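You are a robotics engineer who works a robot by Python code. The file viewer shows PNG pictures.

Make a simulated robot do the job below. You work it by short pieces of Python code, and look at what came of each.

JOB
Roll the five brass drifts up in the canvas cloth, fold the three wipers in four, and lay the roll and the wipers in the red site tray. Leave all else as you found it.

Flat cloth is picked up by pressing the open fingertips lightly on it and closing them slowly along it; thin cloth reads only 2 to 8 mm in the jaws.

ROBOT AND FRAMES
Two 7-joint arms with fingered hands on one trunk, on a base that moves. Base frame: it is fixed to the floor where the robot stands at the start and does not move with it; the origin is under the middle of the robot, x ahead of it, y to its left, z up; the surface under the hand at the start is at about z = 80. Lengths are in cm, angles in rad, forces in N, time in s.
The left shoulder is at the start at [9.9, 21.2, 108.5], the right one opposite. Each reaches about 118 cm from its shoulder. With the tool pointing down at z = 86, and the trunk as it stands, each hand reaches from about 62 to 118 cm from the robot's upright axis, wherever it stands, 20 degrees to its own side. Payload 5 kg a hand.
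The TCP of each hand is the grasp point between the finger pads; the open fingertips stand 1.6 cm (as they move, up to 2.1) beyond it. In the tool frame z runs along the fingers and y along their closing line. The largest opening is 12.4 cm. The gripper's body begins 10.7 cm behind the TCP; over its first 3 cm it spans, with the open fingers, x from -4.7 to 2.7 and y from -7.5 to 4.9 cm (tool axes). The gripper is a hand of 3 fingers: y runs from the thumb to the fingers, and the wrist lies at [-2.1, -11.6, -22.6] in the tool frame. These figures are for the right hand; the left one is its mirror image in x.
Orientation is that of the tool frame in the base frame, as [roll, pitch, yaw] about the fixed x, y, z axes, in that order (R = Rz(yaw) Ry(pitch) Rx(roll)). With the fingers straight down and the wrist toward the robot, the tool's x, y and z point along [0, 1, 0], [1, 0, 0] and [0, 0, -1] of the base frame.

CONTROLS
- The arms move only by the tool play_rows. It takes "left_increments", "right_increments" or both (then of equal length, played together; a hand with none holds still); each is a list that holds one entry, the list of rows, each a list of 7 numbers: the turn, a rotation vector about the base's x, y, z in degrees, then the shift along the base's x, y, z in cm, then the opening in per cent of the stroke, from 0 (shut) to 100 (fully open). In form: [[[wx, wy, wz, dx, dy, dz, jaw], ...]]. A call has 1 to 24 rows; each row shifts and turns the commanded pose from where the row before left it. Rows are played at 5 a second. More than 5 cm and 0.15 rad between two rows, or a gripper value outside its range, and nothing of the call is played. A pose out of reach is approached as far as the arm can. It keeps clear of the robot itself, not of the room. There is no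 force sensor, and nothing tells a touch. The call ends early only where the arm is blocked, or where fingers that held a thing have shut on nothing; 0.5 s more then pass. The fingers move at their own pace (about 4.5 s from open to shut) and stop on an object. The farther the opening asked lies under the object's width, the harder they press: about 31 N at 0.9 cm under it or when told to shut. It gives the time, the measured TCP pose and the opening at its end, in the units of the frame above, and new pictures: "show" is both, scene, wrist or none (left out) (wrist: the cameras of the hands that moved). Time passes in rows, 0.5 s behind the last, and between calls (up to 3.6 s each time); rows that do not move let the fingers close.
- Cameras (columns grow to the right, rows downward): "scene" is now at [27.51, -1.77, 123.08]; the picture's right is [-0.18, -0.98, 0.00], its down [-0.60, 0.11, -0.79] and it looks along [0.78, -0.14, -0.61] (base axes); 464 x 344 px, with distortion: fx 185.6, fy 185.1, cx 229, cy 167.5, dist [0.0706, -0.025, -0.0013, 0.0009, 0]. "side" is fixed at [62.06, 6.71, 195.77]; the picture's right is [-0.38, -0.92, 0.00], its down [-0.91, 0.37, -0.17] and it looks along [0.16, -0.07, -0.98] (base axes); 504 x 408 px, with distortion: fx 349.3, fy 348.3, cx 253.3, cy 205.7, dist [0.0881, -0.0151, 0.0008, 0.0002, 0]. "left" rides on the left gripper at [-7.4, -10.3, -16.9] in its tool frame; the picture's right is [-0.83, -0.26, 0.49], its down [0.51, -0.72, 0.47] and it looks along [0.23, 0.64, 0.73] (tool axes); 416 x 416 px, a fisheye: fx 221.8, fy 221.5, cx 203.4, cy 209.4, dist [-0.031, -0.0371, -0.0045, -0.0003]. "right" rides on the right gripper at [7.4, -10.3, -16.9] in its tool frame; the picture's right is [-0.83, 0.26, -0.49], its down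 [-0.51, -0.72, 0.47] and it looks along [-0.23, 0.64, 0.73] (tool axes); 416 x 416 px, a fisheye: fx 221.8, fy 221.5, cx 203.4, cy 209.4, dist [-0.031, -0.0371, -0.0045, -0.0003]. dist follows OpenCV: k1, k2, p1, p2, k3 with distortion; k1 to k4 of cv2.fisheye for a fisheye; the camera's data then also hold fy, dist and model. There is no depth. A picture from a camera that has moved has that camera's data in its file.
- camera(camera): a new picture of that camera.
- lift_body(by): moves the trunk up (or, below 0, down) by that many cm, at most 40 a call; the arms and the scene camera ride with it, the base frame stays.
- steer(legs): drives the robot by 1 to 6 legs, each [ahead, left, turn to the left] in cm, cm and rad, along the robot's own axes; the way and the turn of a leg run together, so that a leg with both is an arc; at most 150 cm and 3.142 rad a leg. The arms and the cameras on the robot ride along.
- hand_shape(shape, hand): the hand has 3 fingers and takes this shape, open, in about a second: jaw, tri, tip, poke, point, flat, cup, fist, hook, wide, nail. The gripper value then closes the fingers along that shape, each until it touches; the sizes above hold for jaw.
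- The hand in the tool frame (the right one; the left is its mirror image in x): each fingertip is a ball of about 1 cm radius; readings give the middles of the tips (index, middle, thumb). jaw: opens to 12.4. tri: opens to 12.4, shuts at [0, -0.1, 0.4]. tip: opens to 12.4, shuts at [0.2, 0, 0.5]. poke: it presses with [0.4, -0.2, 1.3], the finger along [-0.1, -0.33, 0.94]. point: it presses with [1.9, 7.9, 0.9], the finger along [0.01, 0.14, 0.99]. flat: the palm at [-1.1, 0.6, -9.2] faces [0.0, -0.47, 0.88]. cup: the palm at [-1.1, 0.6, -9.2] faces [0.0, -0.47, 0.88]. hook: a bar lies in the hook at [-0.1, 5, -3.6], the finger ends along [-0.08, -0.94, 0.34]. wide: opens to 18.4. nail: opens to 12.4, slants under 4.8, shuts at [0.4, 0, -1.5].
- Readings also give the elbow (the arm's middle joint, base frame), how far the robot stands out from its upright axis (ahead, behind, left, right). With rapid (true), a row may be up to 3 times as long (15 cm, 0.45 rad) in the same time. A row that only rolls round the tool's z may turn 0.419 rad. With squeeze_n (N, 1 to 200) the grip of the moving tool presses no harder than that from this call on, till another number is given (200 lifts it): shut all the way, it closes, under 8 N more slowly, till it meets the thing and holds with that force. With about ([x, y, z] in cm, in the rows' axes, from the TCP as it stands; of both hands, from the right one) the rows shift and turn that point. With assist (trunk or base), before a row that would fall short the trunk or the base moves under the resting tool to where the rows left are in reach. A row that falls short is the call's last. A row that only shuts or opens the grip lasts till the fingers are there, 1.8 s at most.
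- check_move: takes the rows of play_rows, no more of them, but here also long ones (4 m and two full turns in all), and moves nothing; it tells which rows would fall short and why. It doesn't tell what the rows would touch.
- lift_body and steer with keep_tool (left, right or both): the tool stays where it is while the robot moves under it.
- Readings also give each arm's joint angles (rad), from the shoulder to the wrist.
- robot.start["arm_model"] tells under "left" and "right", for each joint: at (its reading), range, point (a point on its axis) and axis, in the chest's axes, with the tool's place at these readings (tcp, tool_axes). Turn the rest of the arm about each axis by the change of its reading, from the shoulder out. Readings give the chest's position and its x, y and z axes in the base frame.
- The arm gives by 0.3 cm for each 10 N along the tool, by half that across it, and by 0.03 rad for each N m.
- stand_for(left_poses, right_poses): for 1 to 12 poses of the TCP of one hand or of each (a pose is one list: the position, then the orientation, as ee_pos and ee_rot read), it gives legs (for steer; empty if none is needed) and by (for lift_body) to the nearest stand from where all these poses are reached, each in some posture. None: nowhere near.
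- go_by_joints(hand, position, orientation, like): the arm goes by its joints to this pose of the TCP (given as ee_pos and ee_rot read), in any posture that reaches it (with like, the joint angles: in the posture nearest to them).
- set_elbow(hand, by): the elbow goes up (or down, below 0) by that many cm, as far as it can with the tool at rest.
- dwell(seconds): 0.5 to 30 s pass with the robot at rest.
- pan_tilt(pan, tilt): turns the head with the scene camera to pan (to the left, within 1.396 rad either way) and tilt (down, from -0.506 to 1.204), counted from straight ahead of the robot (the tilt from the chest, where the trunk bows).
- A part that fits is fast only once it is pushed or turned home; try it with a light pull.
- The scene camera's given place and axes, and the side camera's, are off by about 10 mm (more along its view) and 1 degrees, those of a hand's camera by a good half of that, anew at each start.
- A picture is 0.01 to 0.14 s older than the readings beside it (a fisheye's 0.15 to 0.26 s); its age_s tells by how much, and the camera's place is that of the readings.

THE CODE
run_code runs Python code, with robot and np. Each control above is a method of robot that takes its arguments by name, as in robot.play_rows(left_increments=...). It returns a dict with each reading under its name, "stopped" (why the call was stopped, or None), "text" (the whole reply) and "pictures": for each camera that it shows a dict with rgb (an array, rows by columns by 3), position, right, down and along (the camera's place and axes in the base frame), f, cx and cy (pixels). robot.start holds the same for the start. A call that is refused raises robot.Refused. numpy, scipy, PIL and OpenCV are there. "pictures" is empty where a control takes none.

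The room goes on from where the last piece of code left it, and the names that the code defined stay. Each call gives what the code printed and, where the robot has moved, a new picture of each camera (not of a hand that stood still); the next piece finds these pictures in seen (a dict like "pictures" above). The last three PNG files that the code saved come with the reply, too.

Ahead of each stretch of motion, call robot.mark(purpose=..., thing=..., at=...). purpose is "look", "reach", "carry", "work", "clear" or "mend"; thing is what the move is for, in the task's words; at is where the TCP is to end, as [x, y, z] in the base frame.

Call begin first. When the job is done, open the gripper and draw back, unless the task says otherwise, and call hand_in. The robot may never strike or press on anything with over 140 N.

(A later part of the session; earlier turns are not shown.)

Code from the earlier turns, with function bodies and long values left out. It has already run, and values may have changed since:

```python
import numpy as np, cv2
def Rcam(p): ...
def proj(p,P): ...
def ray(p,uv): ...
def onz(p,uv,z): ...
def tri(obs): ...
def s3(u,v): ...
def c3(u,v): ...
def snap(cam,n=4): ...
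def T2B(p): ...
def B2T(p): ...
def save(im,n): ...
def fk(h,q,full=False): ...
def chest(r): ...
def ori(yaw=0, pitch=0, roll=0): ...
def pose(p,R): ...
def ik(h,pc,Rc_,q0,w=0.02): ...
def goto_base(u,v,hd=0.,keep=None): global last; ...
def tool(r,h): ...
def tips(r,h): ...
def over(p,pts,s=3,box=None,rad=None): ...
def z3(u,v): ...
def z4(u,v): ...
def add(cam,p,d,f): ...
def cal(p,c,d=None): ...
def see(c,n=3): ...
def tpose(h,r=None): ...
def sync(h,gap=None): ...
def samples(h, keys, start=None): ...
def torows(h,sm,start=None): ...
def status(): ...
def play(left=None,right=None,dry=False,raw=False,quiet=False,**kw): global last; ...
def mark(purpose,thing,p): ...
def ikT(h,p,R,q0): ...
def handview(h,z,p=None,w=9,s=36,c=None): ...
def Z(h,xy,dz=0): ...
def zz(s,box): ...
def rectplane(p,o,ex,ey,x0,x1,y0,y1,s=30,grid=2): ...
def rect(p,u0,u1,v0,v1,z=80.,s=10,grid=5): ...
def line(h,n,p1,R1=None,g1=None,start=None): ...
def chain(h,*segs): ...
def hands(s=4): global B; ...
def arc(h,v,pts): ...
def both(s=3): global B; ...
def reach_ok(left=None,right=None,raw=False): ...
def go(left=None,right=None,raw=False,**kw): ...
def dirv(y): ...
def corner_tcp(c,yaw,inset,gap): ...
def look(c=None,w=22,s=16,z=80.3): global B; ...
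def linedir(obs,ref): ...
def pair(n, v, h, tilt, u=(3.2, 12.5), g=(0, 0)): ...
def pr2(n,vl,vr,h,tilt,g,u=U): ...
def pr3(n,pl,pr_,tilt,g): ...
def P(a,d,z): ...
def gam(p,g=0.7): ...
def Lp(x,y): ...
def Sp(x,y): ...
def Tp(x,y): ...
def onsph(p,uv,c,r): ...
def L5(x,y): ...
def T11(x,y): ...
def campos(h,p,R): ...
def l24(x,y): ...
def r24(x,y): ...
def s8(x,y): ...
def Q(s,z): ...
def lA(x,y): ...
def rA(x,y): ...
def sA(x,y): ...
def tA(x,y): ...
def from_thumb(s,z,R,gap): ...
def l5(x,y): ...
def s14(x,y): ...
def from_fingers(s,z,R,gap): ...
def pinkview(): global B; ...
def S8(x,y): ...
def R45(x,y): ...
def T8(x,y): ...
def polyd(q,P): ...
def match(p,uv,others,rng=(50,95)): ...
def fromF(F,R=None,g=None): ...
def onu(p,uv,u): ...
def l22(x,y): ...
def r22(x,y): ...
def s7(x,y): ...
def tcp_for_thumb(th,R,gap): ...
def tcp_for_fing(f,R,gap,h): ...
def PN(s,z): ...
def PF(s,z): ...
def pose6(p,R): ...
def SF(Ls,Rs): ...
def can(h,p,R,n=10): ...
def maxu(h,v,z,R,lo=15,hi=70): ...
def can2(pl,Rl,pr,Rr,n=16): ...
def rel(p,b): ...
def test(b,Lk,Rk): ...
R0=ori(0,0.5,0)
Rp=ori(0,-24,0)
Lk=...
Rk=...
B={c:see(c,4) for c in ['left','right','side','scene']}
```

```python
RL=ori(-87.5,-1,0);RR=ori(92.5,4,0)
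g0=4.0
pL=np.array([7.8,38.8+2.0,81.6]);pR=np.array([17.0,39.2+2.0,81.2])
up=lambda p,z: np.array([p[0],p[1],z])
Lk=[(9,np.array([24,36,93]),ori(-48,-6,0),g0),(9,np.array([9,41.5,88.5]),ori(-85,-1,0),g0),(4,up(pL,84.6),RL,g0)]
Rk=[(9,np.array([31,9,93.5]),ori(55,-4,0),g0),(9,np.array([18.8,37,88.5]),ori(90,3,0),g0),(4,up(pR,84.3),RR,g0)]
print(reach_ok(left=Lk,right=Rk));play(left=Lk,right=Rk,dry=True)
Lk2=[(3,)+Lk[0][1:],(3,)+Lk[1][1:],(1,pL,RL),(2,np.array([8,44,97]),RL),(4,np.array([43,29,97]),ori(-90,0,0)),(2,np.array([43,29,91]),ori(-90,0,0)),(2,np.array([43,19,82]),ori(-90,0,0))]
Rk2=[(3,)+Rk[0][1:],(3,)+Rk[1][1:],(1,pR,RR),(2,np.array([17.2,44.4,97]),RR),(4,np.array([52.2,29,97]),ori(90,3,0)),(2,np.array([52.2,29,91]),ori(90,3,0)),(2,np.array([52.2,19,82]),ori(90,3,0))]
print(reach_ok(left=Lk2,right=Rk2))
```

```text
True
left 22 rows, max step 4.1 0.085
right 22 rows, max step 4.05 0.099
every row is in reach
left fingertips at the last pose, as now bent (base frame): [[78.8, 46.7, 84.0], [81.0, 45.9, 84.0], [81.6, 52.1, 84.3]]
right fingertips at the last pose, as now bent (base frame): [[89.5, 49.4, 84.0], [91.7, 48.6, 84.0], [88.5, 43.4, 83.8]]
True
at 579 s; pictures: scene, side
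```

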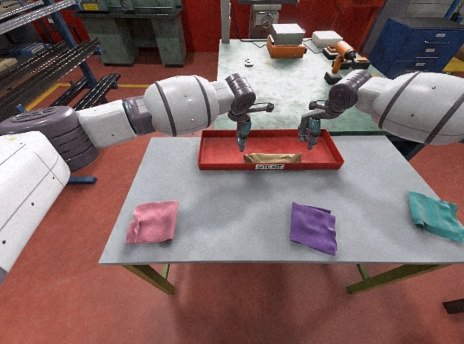

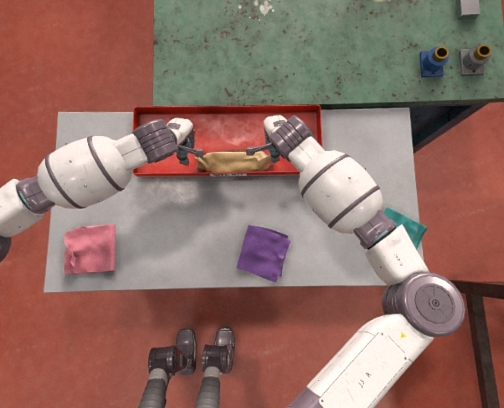

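```python
mark('reach','pink wiper',pL)
go(left=Lk,right=Rk)
B={k:see(k) for k in ['left','right']}
save(np.hstack([handview('left',80.8,B['left']),handview('right',80.8,B['right'])]),'a.png')
```

```text
left at [ 7.77 40.67 84.49] err [-0.03 -0.13 -0.11] rot [ 0.24 -0.16  0.04] gap 4.07 tips [-0.91  2.91  0.44  1.51  2.85  0.53  0.07 -3.12  0.3 ] q [ 1.48  1.26 -1.55  2.22  1.59 -0.79 -0.74] elb [-16.21  85.8  120.09]
right at [17.04 41.25 84.28] err [ 0.04  0.05 -0.02] rot [-0.02  0.11 -0.17] gap 4.05 tips [ 0.88  2.85  0.54 -1.51  3.01  0.57 -0.06 -3.22  0.34] q [ 1.59  0.36 -1.6   1.78  1.34 -0.78 -0.24] elb [ 10.76 -14.91 111.1 ]
at 584 s; pictures: scene, right, left, side, a.png
```

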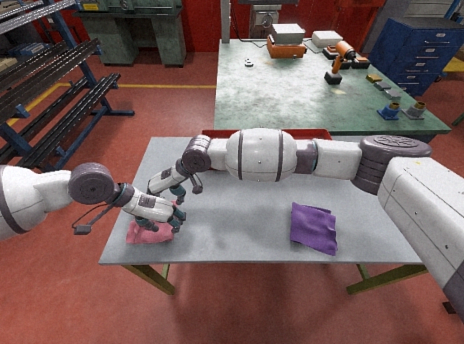

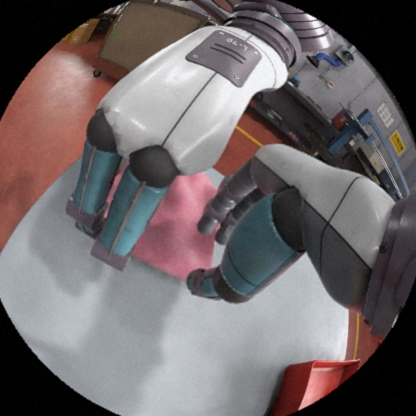

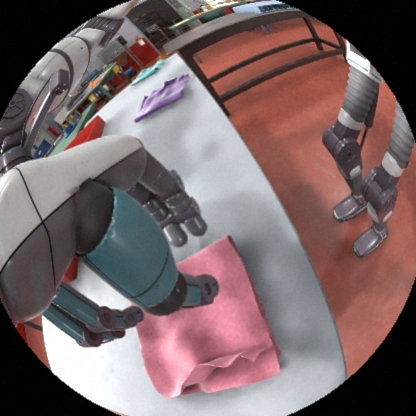

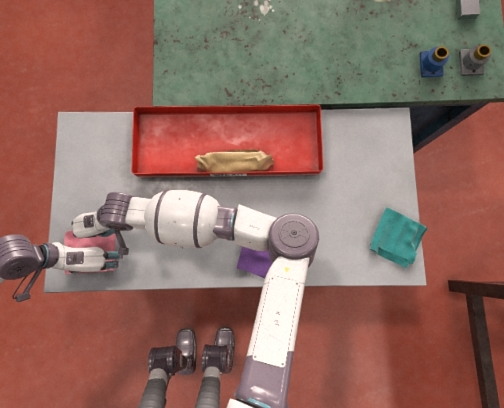

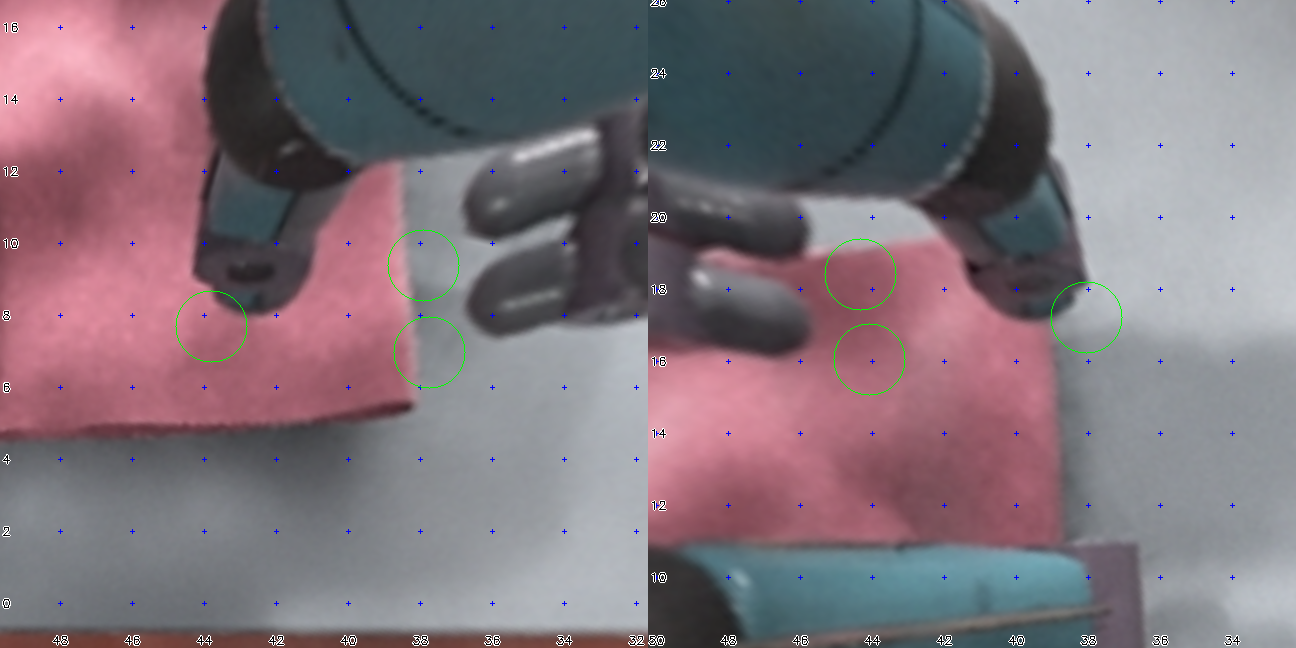

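```python
pL=np.array([7.55,40.8,81.65]);pR=np.array([16.7,41.1,81.2])
go(left=[(5,pL,RL,g0),(1,)],right=[(5,pR,RR,g0),(1,)])
hands()
```

```text
left at [ 7.47 40.58 81.91] err [-0.08 -0.22  0.26] rot [ 0.48 -0.27  0.04] gap 3.98 tips [-0.91  2.91  0.44  1.51  2.85  0.53  0.1  -3.02  0.37] q [ 1.47  1.25 -1.6   2.19  1.56 -0.75 -0.75] elb [-15.61  85.38 119.49]
right at [16.74 41.16 81.73] err [0.04 0.06 0.53] rot [-0.41 -0.13 -0.17] gap 3.94 tips [ 0.88  2.85  0.54 -1.52  2.89  0.5  -0.11 -3.16  0.35] q [ 1.55  0.36 -1.62  1.76  1.32 -0.77 -0.26] elb [ 10.29 -14.55 109.71]
at 585 s; pictures: scene, right, left, side, a.png
```

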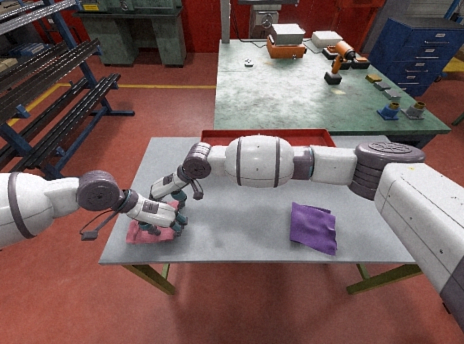

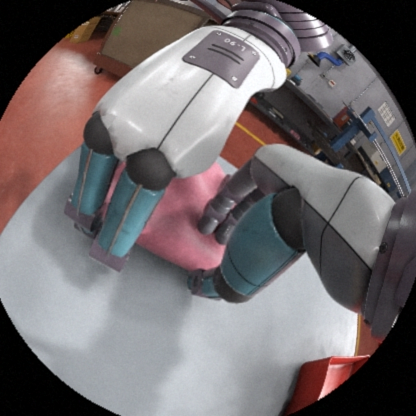

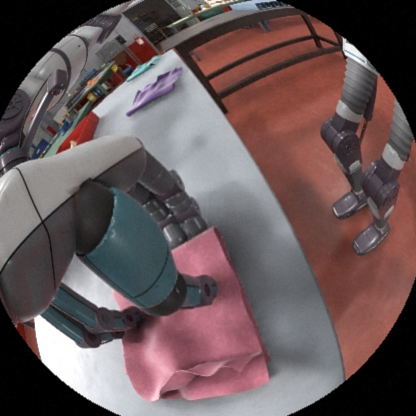

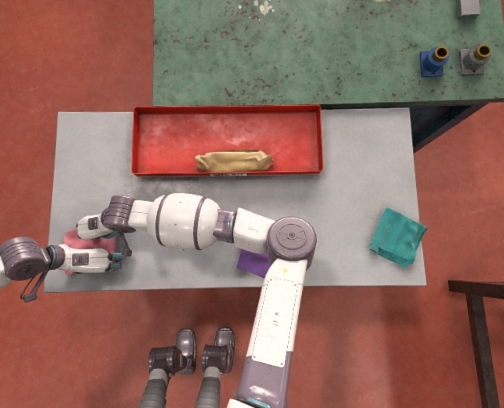

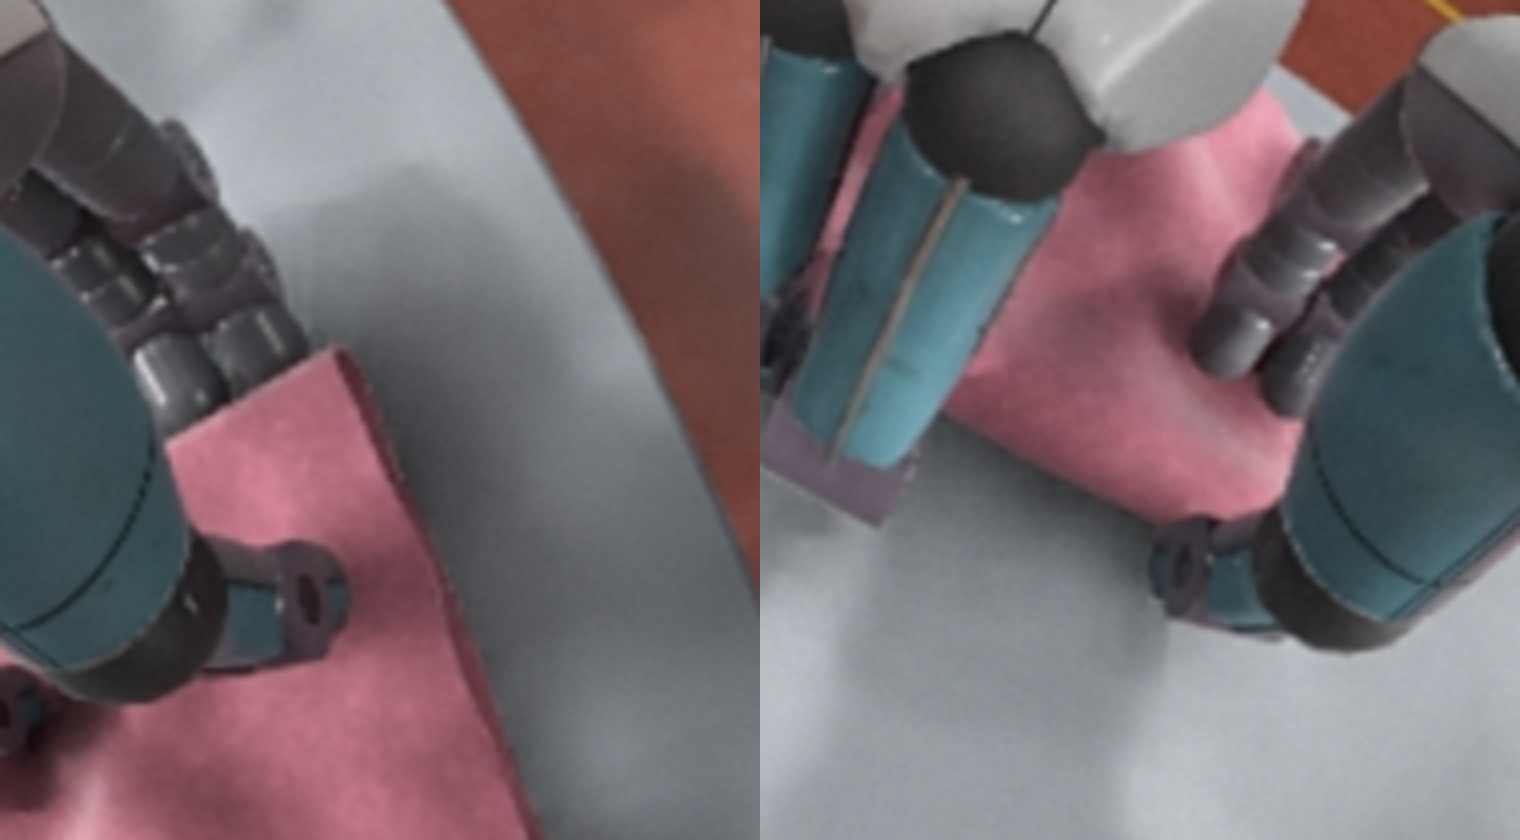

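```python
mark('carry','pink wiper',(47.5,20,82.5))
e=np.array([-0.044,0.999,0])
pL=np.array([7.55,40.8,81.58]);pR=np.array([16.7,41.1,81.3])
Lk=chain('left',(9,pL+e*g0/2,RL,0.),(3,None,None,0.))
Rk=chain('right',(9,pR+e*g0/2,RR,0.),(3,None,None,0.))
go(left=Lk,right=Rk,raw=True,squeeze_n=200)
hands()
```

```text
left at [ 7.47 42.54 81.95] err [ 0.   -0.26  0.37] rot [ 0.02 -0.29  0.16] gap 1.08 tips [-0.64  1.45  0.46  1.58  1.41  0.42 -0.02 -0.71  0.1 ] q [ 1.46  1.28 -1.59  2.18  1.62 -0.75 -0.83] elb [-17.17  86.06 120.1 ]
right at [16.65 43.1  81.57] err [0.04 0.   0.27] rot [ 0.27  0.01 -0.17] gap 0.88 tips [ 0.99  1.41  0.39 -1.47  1.33  0.4   0.51 -0.61  0.09] q [ 1.54  0.33 -1.61  1.74  1.3  -0.76 -0.24] elb [ 10.44 -12.99 109.08]
at 588 s; pictures: scene, right, left, side, a.png
```

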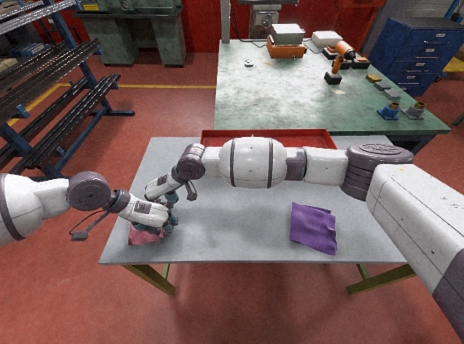

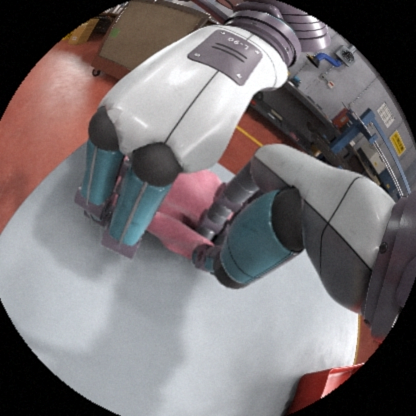

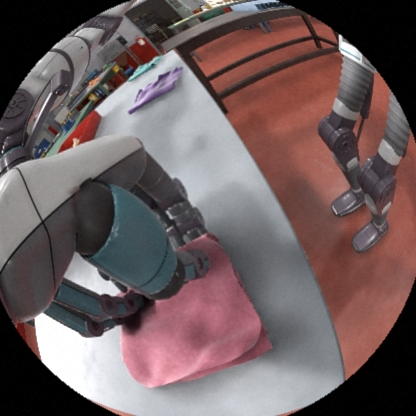

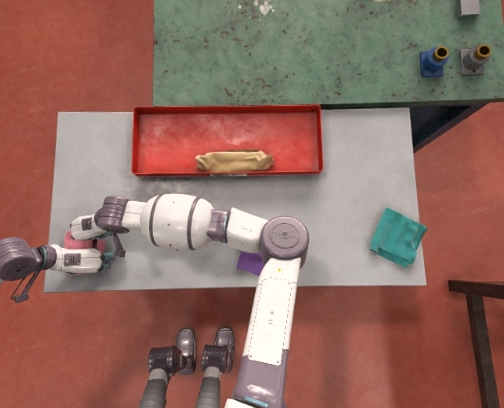

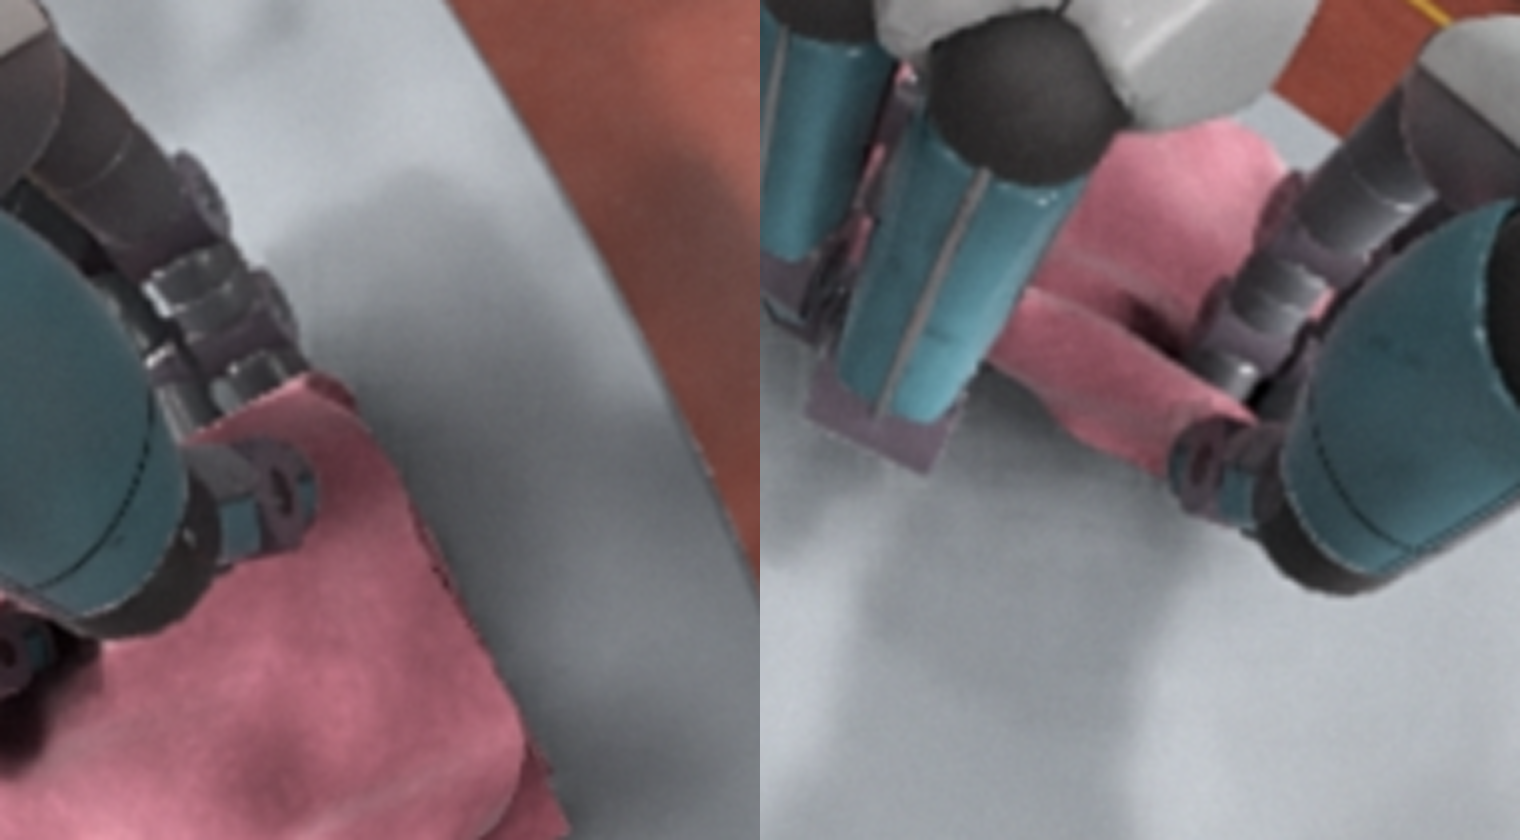

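```python
Lk=[(5,np.array([7.5,43.4,86.]),RL,0.),(8,np.array([9,43,97.]),ori(-89,0,0),0.)]
Rk=[(5,np.array([16.75,43.6,85.7]),RR,0.),(8,np.array([18.3,43.1,96.8]),ori(91,2,0),0.)]
go(left=Lk,right=Rk)
B={k:see(k,3) for k in ['left','right','scene']}
save(np.hstack([over(B['left'],[],4,(110,200,310,400)),over(B['right'],[],4,(60,160,260,360))]),'d.png')
save(over(B['scene'],[],9,(100,160,210,250)),'e.png')
```

```text
left at [ 9.02 42.89 96.93] err [ 0.02 -0.11 -0.07] rot [ 0.21 -0.11  0.22] gap 0.73 tips [-0.75  1.54  0.57  1.59  1.26  0.49  0.05 -0.84 -0.02] q [ 1.65  1.35 -1.45  2.27  1.84 -0.97 -0.79] elb [-18.56  87.12 124.61]
right at [18.27 43.16 96.77] err [-0.03  0.06 -0.03] rot [ 0.1  -0.28 -0.15] gap 0.77 tips [ 0.84  1.37  0.51 -1.61  1.21  0.4   0.31 -0.55  0.15] q [ 1.74  0.33 -1.51  1.82  1.42 -0.93 -0.12] elb [ 13.45 -13.   117.99]
at 593 s; pictures: scene, right, left, side, d.png, e.png
```

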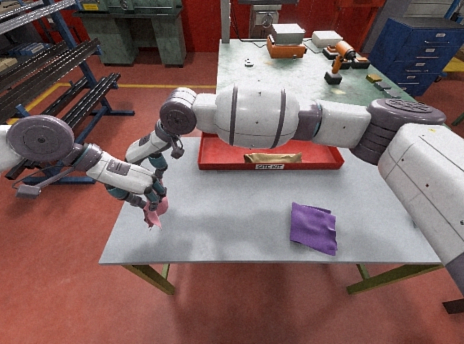

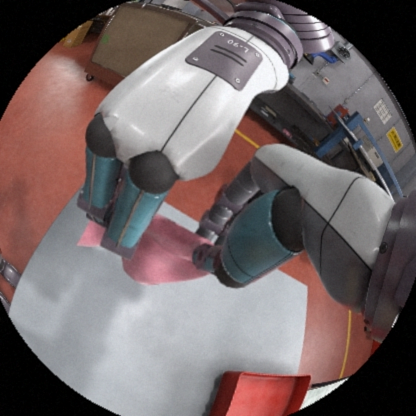

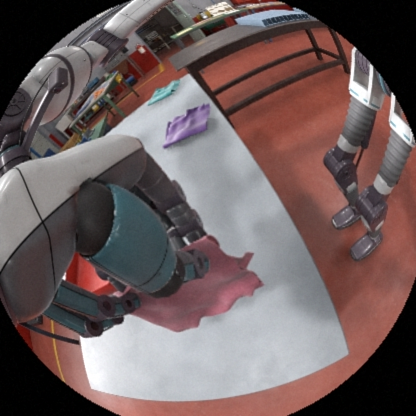

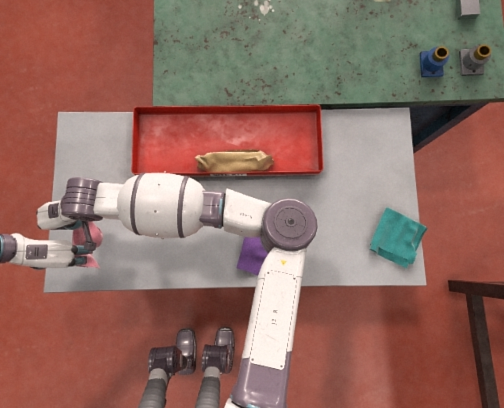

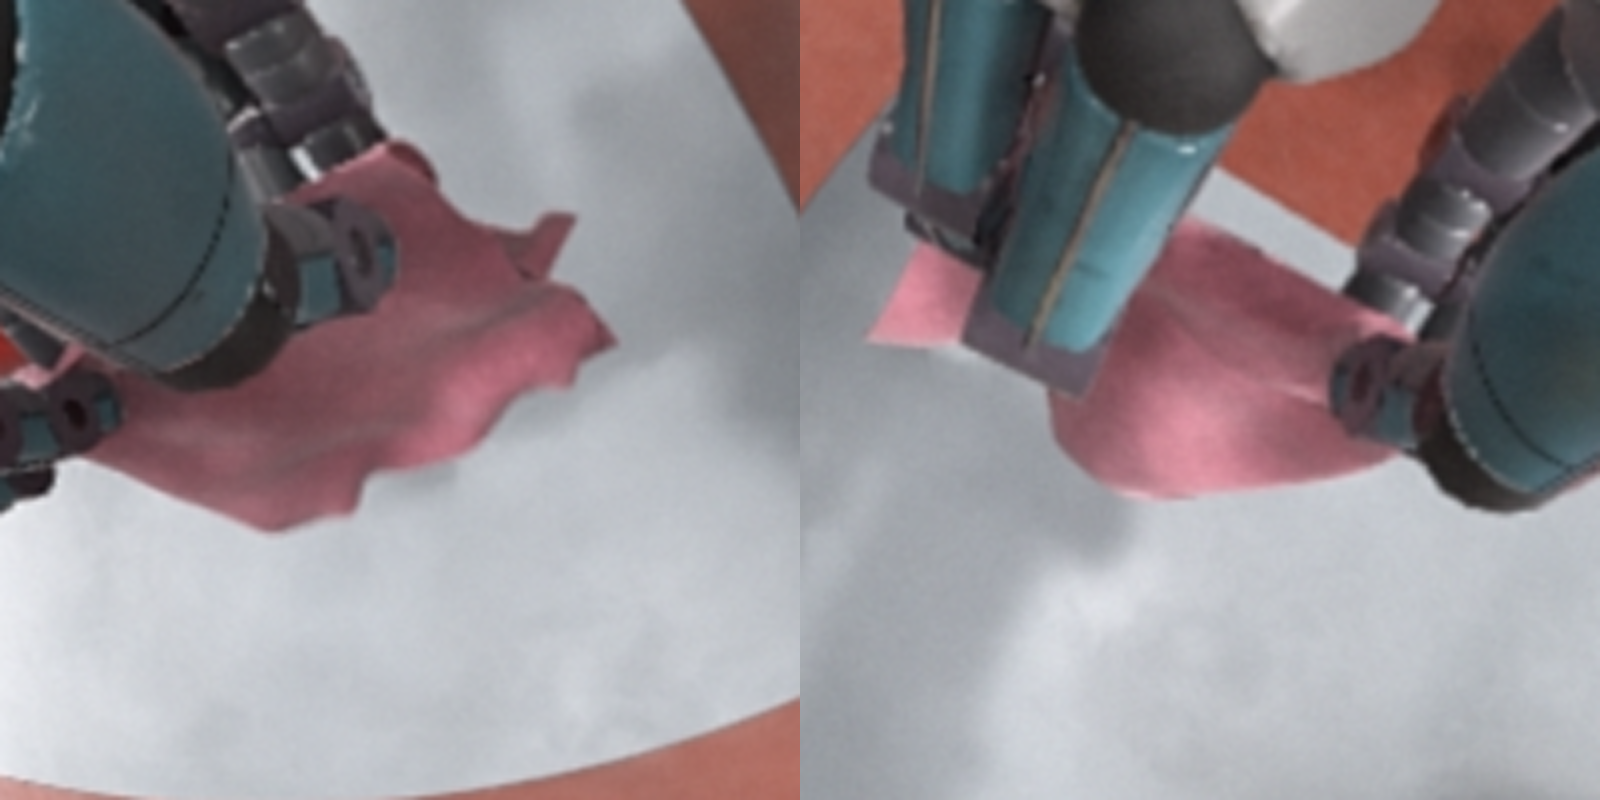

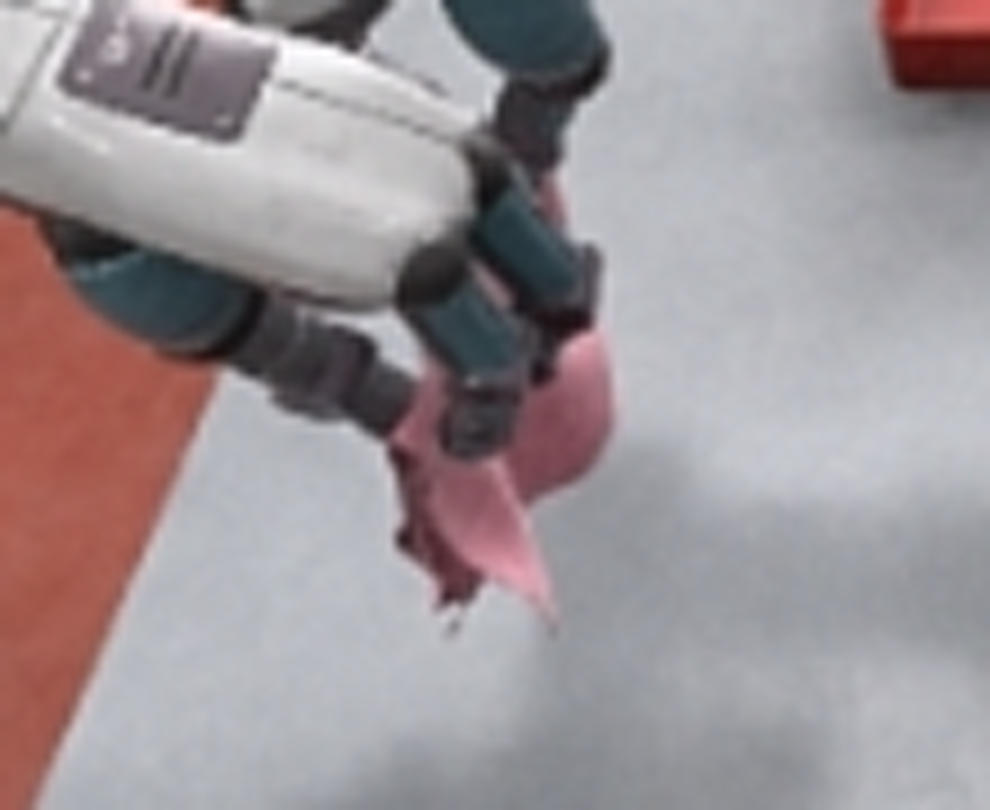

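```python
A=lambda *x: np.array([x],float)
X,res=tri([(B['left'],A(254.3,253.8)),(B['right'],A(77,245.8)),(B['scene'],A(161.7,228.9))]);print('flared',B2T(X).round(1),res)
X,res=tri([(B['left'],A(265,285.8)),(B['scene'],A(150,230))]);print('near',B2T(X).round(1),res)
X,res=tri([(B['left'],A(265,285.8)),(B['scene'],A(148.5,227))]);print('near2',B2T(X).round(1),res)
for v in (41,43,45): 
    r=ray(B['left'],A(178,333))[0];o=B['left']['position'];ot=B2T(o);rt=B2T(o+r)-ot
    print('far low corner',(ot+rt*(v-ot[1])/rt[1]).round(1))
    r=ray(B['right'],A(150,284))[0];o=B['right']['position'];ot=B2T(o);rt=B2T(o+r)-ot
    print('  lower leaf far corner',(ot+rt*(v-3-ot[1])/rt[1]).round(1))
```

```text
flared [ 6.1 40.7 86.8] [0.22 0.1  0.27]
near [ 6.5 44.8 85.3] [0.18 0.18]
near2 [ 6.6 45.  86.7] [0.5 0.5]
far low corner [41.5 41.  54.7]
  lower leaf far corner [14.6 38.  95.7]
far low corner [34.3 43.  65.1]
  lower leaf far corner [15.7 40.  90. ]
far low corner [27.1 45.  75.6]
  lower leaf far corner [16.9 42.  84.3]
at 593 s; pictures: none, as the robot has not moved
```

```python
RL=ori(-90,0,0);RR=ori(90,2,0)
def two(keys,uL,du=9.3,dz=-0.25,RL=RL,RR=RR):
    return ([(n,np.array([uL+x,v,z]),RL,0.) for n,x,v,z in keys],[(n,np.array([uL+x+du,v,z+dz]),RR,0.) for n,x,v,z in keys])
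for uL in (42.5,41.7,41):
    Lk,Rk=two([(8,-14,41,96),(7,0,38.5,93.3),(5,0,33,90.8),(6,0,26,87.5),(5,0,21.5,85)],uL)
    print(uL,reach_ok(left=Lk,right=Rk))
```

```text
42.5 True
41.7 True
41 True
at 593 s; pictures: scene, side
```

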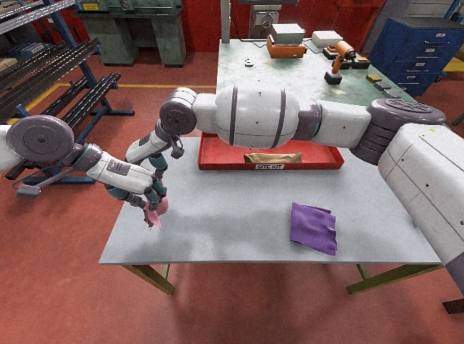

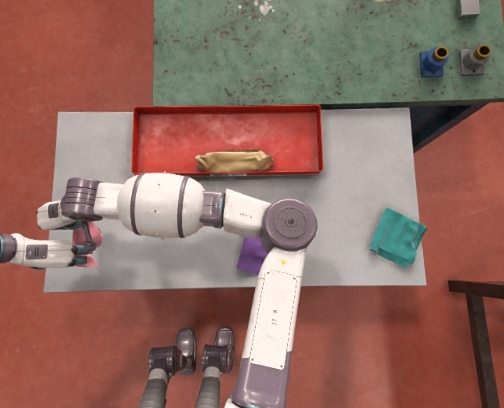

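```python
Lk,Rk=two([(9,-14,41.5,96),(8,0,38.7,93.2),(6,0,33,90.7),(6,0,27,88)],42.3)
go(left=Lk,right=Rk)
B={k:see(k,3) for k in ['left','right','scene','side']}
save(np.hstack([over(B['left'],[],4,(110,200,330,410)),over(B['right'],[],4,(60,150,260,360))]),'a.png')
save(over(B['scene'],[],9,(175,100,275,180)),'b.png')
```

```text
left at [42.3  26.79 87.97] err [ 0.   -0.21 -0.03] rot [ 0.09 -0.11 -0.04] gap 0.73 tips [-0.75  1.54  0.57  1.64  1.27  0.44  0.05 -0.84 -0.02] q [ 1.68  0.56 -1.46  1.26  1.9  -1.07 -1.05] elb [  8.67  63.83 116.59]
right at [51.65 27.03 87.72] err [ 0.05  0.03 -0.03] rot [0.21 0.11 0.04] gap 0.77 tips [ 0.84  1.37  0.51 -1.61  1.21  0.4   0.31 -0.55  0.15] q [ 1.67  0.14 -1.32  0.68  1.87 -1.17 -1.21] elb [ 14.18  -4.43 115.41]
at 601 s; pictures: scene, right, left, side, a.png, b.png
```

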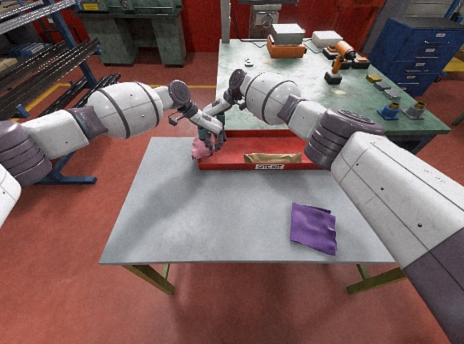

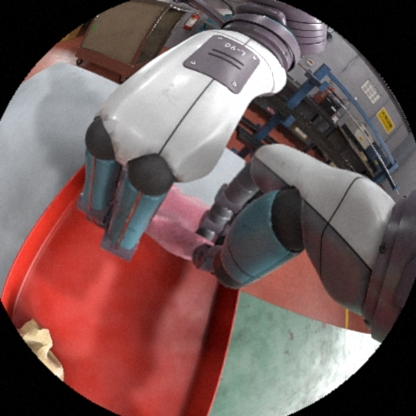

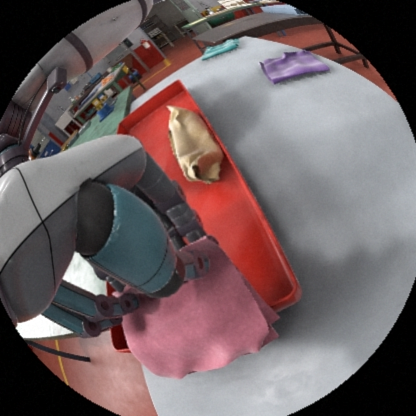

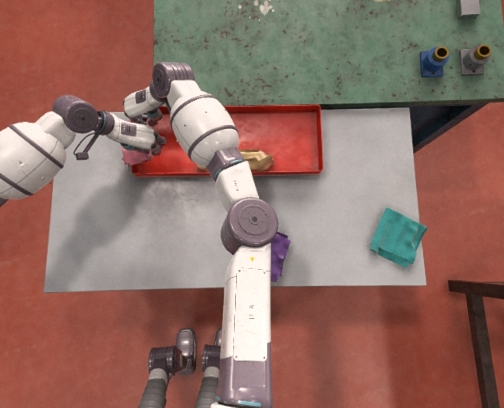

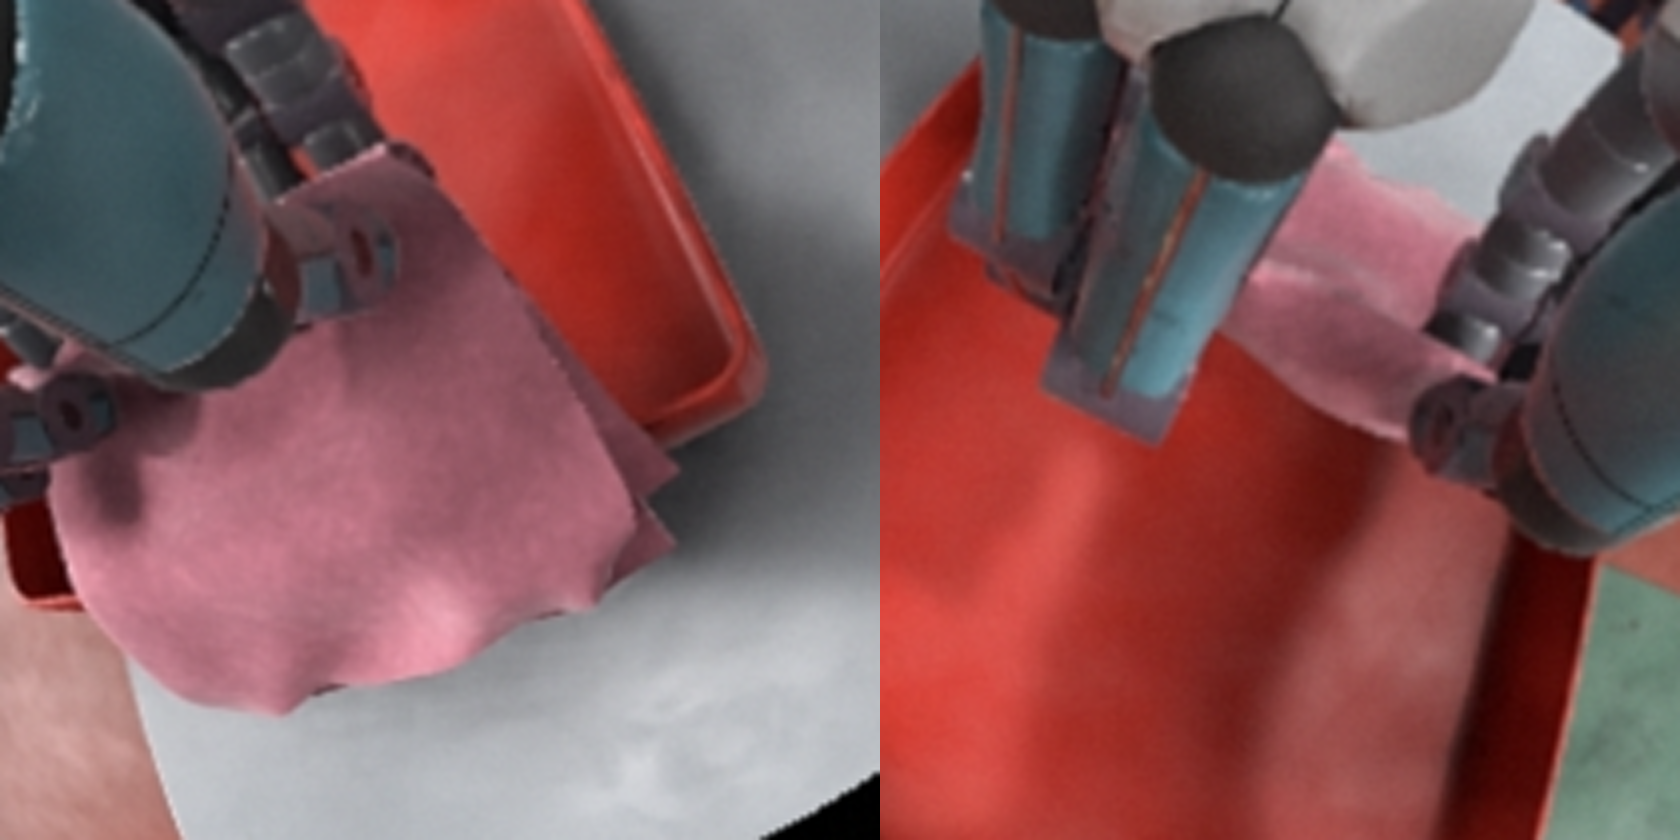

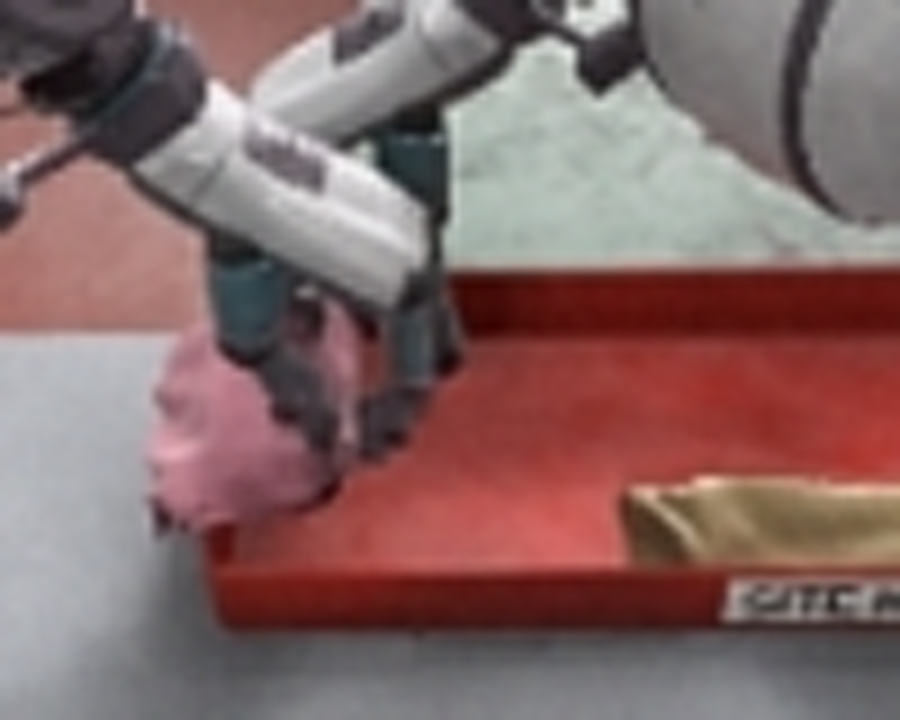

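```python
Lk=[(7,np.array([42.4,21.3,85.0]),ori(-90,-15,0),0.),(5,np.array([42.5,18.8,83.3]),ori(-90,-25,0),0.)]
Rk=[(7,np.array([51.7,21.3,84.8]),ori(90,16,0),0.),(5,np.array([51.8,18.7,83.1]),ori(90,26,0),0.)]
go(left=Lk,right=Rk)
B={k:see(k,3) for k in ['left','right','scene','side']}
save(np.hstack([over(B['left'],[],4,(110,200,330,410)),over(B['right'],[],4,(60,120,260,330))]),'d.png')
save(np.hstack([rect(B['left'],34,60,10,36,z=81,s=26,grid=2),over(B['scene'],[],8.45,(185,105,285,185))]),'e.png')
```

```text
left at [42.55 18.66 83.23] err [ 0.05 -0.14 -0.07] rot [ 0.01  0.11 -0.04] gap 0.7 tips [-0.64  1.47  0.49  1.64  1.27  0.44  0.05 -0.84 -0.02] q [ 1.78  0.26 -1.69  1.11  1.63 -1.18 -0.75] elb [ 14.37  50.05 119.08]
right at [51.85 18.69 83.06] err [ 0.05 -0.01 -0.04] rot [-0.01  0.   -0.19] gap 0.77 tips [ 0.84  1.37  0.51 -1.61  1.21  0.4   0.31 -0.55  0.15] q [ 1.51  0.21 -1.06  0.5   2.15 -1.27 -1.66] elb [ 11.51  -8.29 109.3 ]
at 604 s; pictures: scene, right, left, side, d.png, e.png
```

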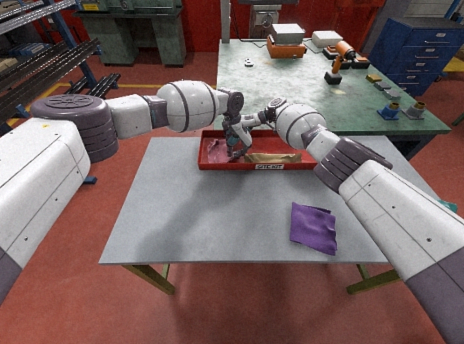

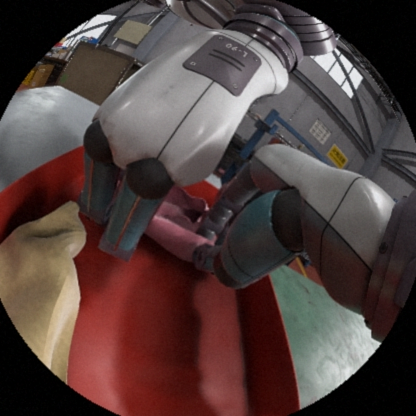

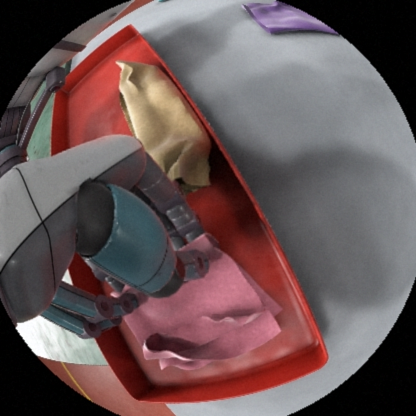

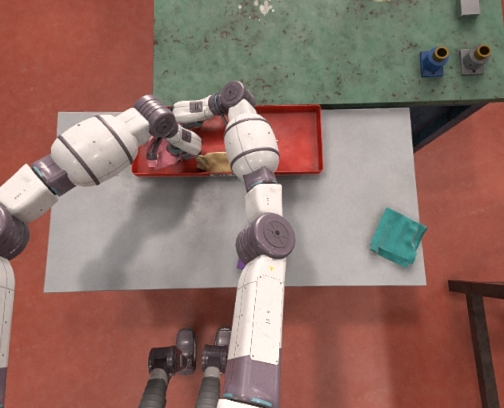

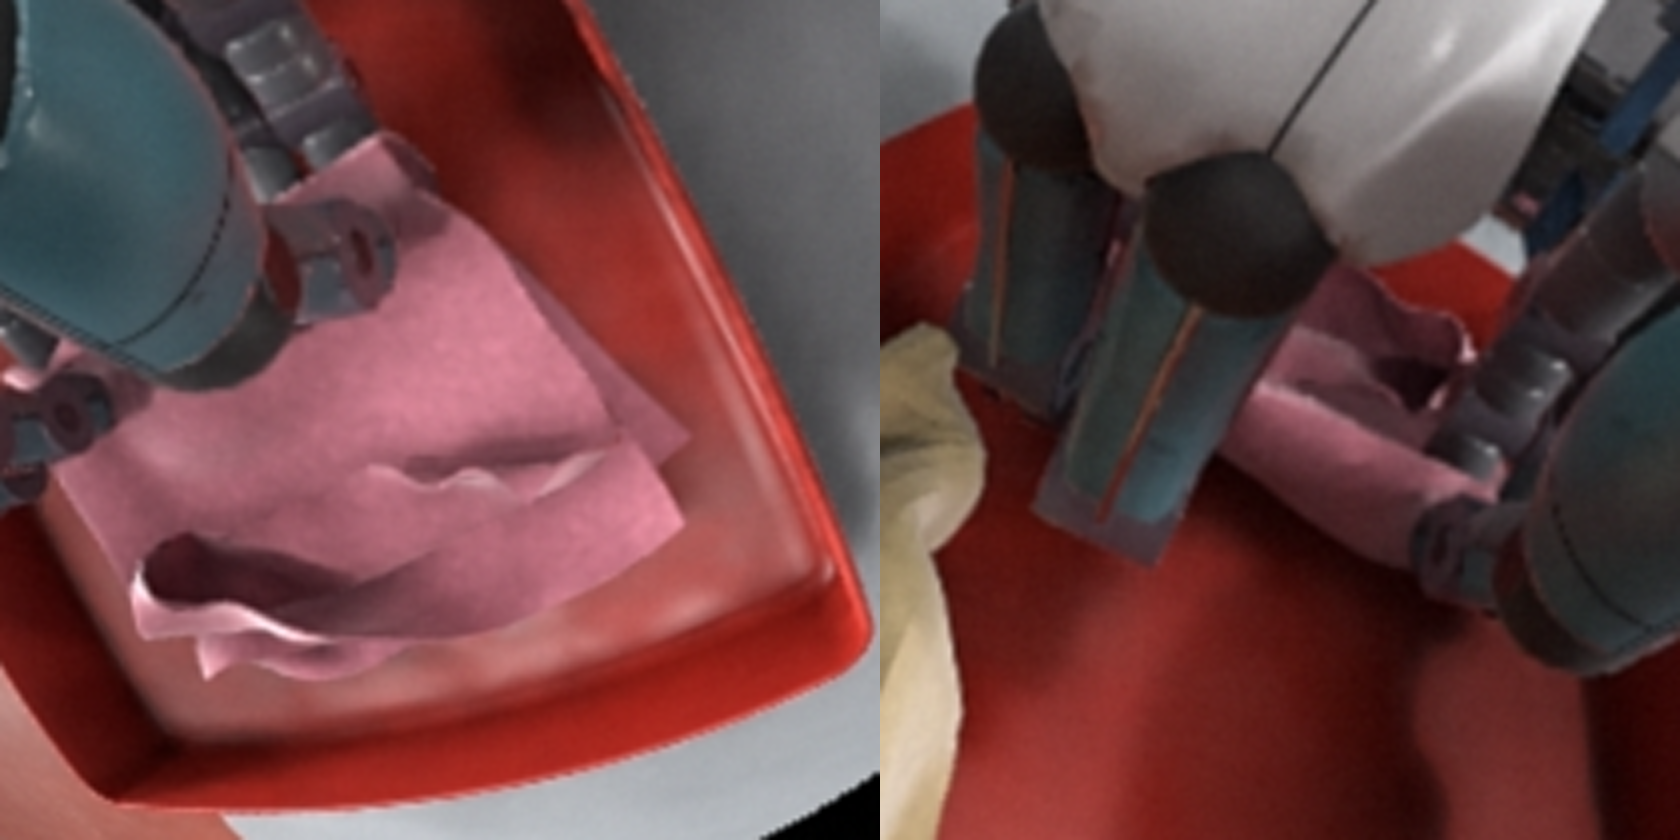

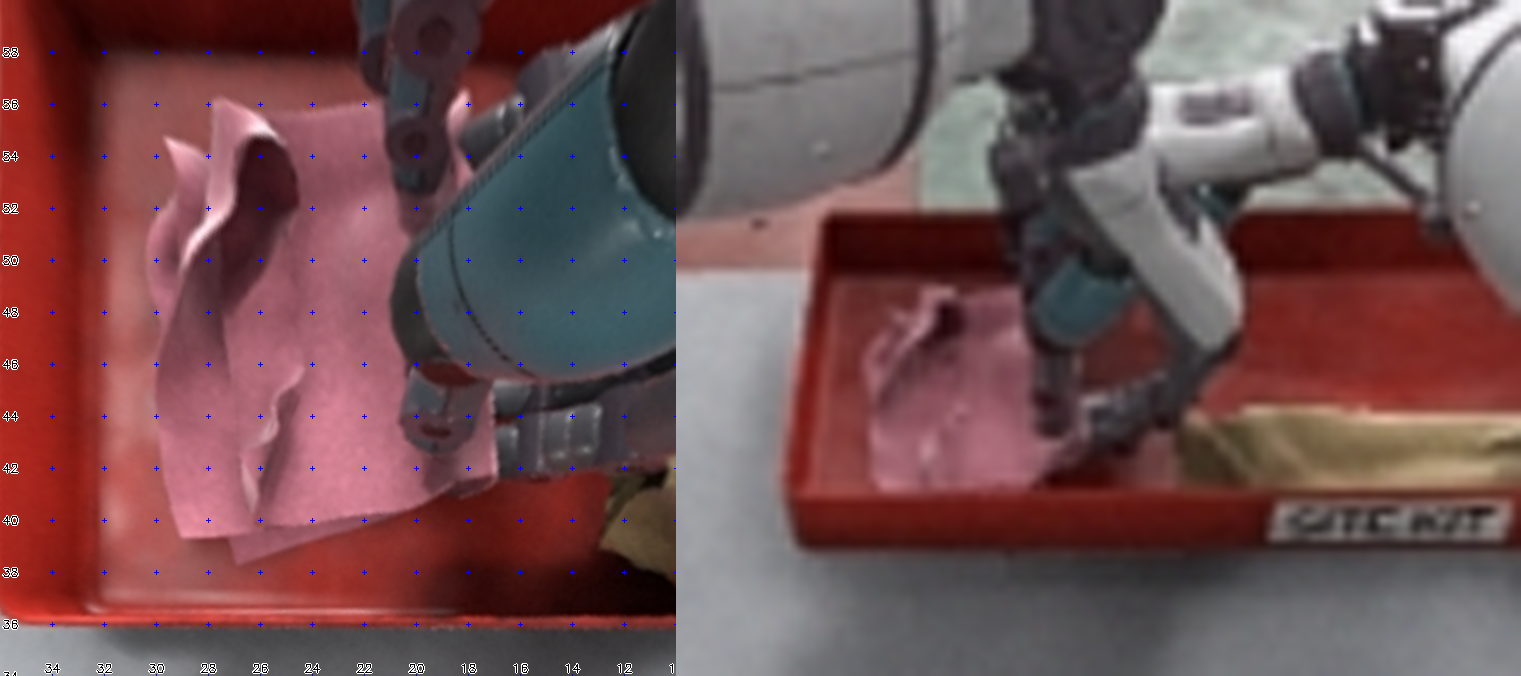

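```python
Lk=[(2,np.array([42.5,18.2,83.0]),ori(-90,-26,0),0.),(5,np.array([42.5,17.6,83.8]),ori(-90,-26,0),(2.8,)),(4,np.array([42.5,17.0,86.5]),ori(-90,-22,0),2.8),(4,np.array([42.5,19.0,86.8]),ori(-90,-6,0),1.5)]
Rk=[(2,np.array([51.8,18.1,82.8]),ori(90,27,0),0.),(5,np.array([51.8,17.5,83.6]),ori(90,27,0),(2.8,)),(4,np.array([51.8,16.9,86.3]),ori(90,22,0),2.8),(4,np.array([51.8,19.0,86.6]),ori(90,6,0),1.5)]
try: go(left=Lk,right=Rk)
except RuntimeError: pass
B={k:see(k,3) for k in ['left','right','scene','side']}
save(np.hstack([over(B['left'],[],4,(110,200,330,410)),over(B['right'],[],4,(60,150,260,360))]),'a.png')
save(np.hstack([rect(B['left'],34,60,10,36,z=81,s=24,grid=2),rect(B['right'],34,60,10,36,z=81,s=24,grid=2),over(B['scene'],[],7.8,(185,105,265,185))]),'b.png')
```

```text
left at [42.53 18.83 86.76] err [ 0.03 -0.17 -0.04] rot [-0.06 -0.23 -0.21] gap 1.39 tips [-0.76  1.72  0.53  1.64  1.68  0.48 -0.04 -1.8   0.41] q [ 1.71  0.41 -1.51  1.22  1.78 -1.07 -0.9 ] elb [ 11.83  57.13 116.9 ]
right at [51.86 18.98 86.53] err [ 0.06 -0.02 -0.07] rot [-0.01 -0.23 -0.3 ] gap 1.34 tips [ 0.84  1.63  0.51 -1.46  1.68  0.54  0.04 -1.76  0.36] q [ 1.63  0.27 -1.27  0.74  1.92 -1.19 -1.31] elb [ 12.82 -10.55 113.8 ]
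at 608 s; pictures: scene, right, left, side, a.png, b.png
```

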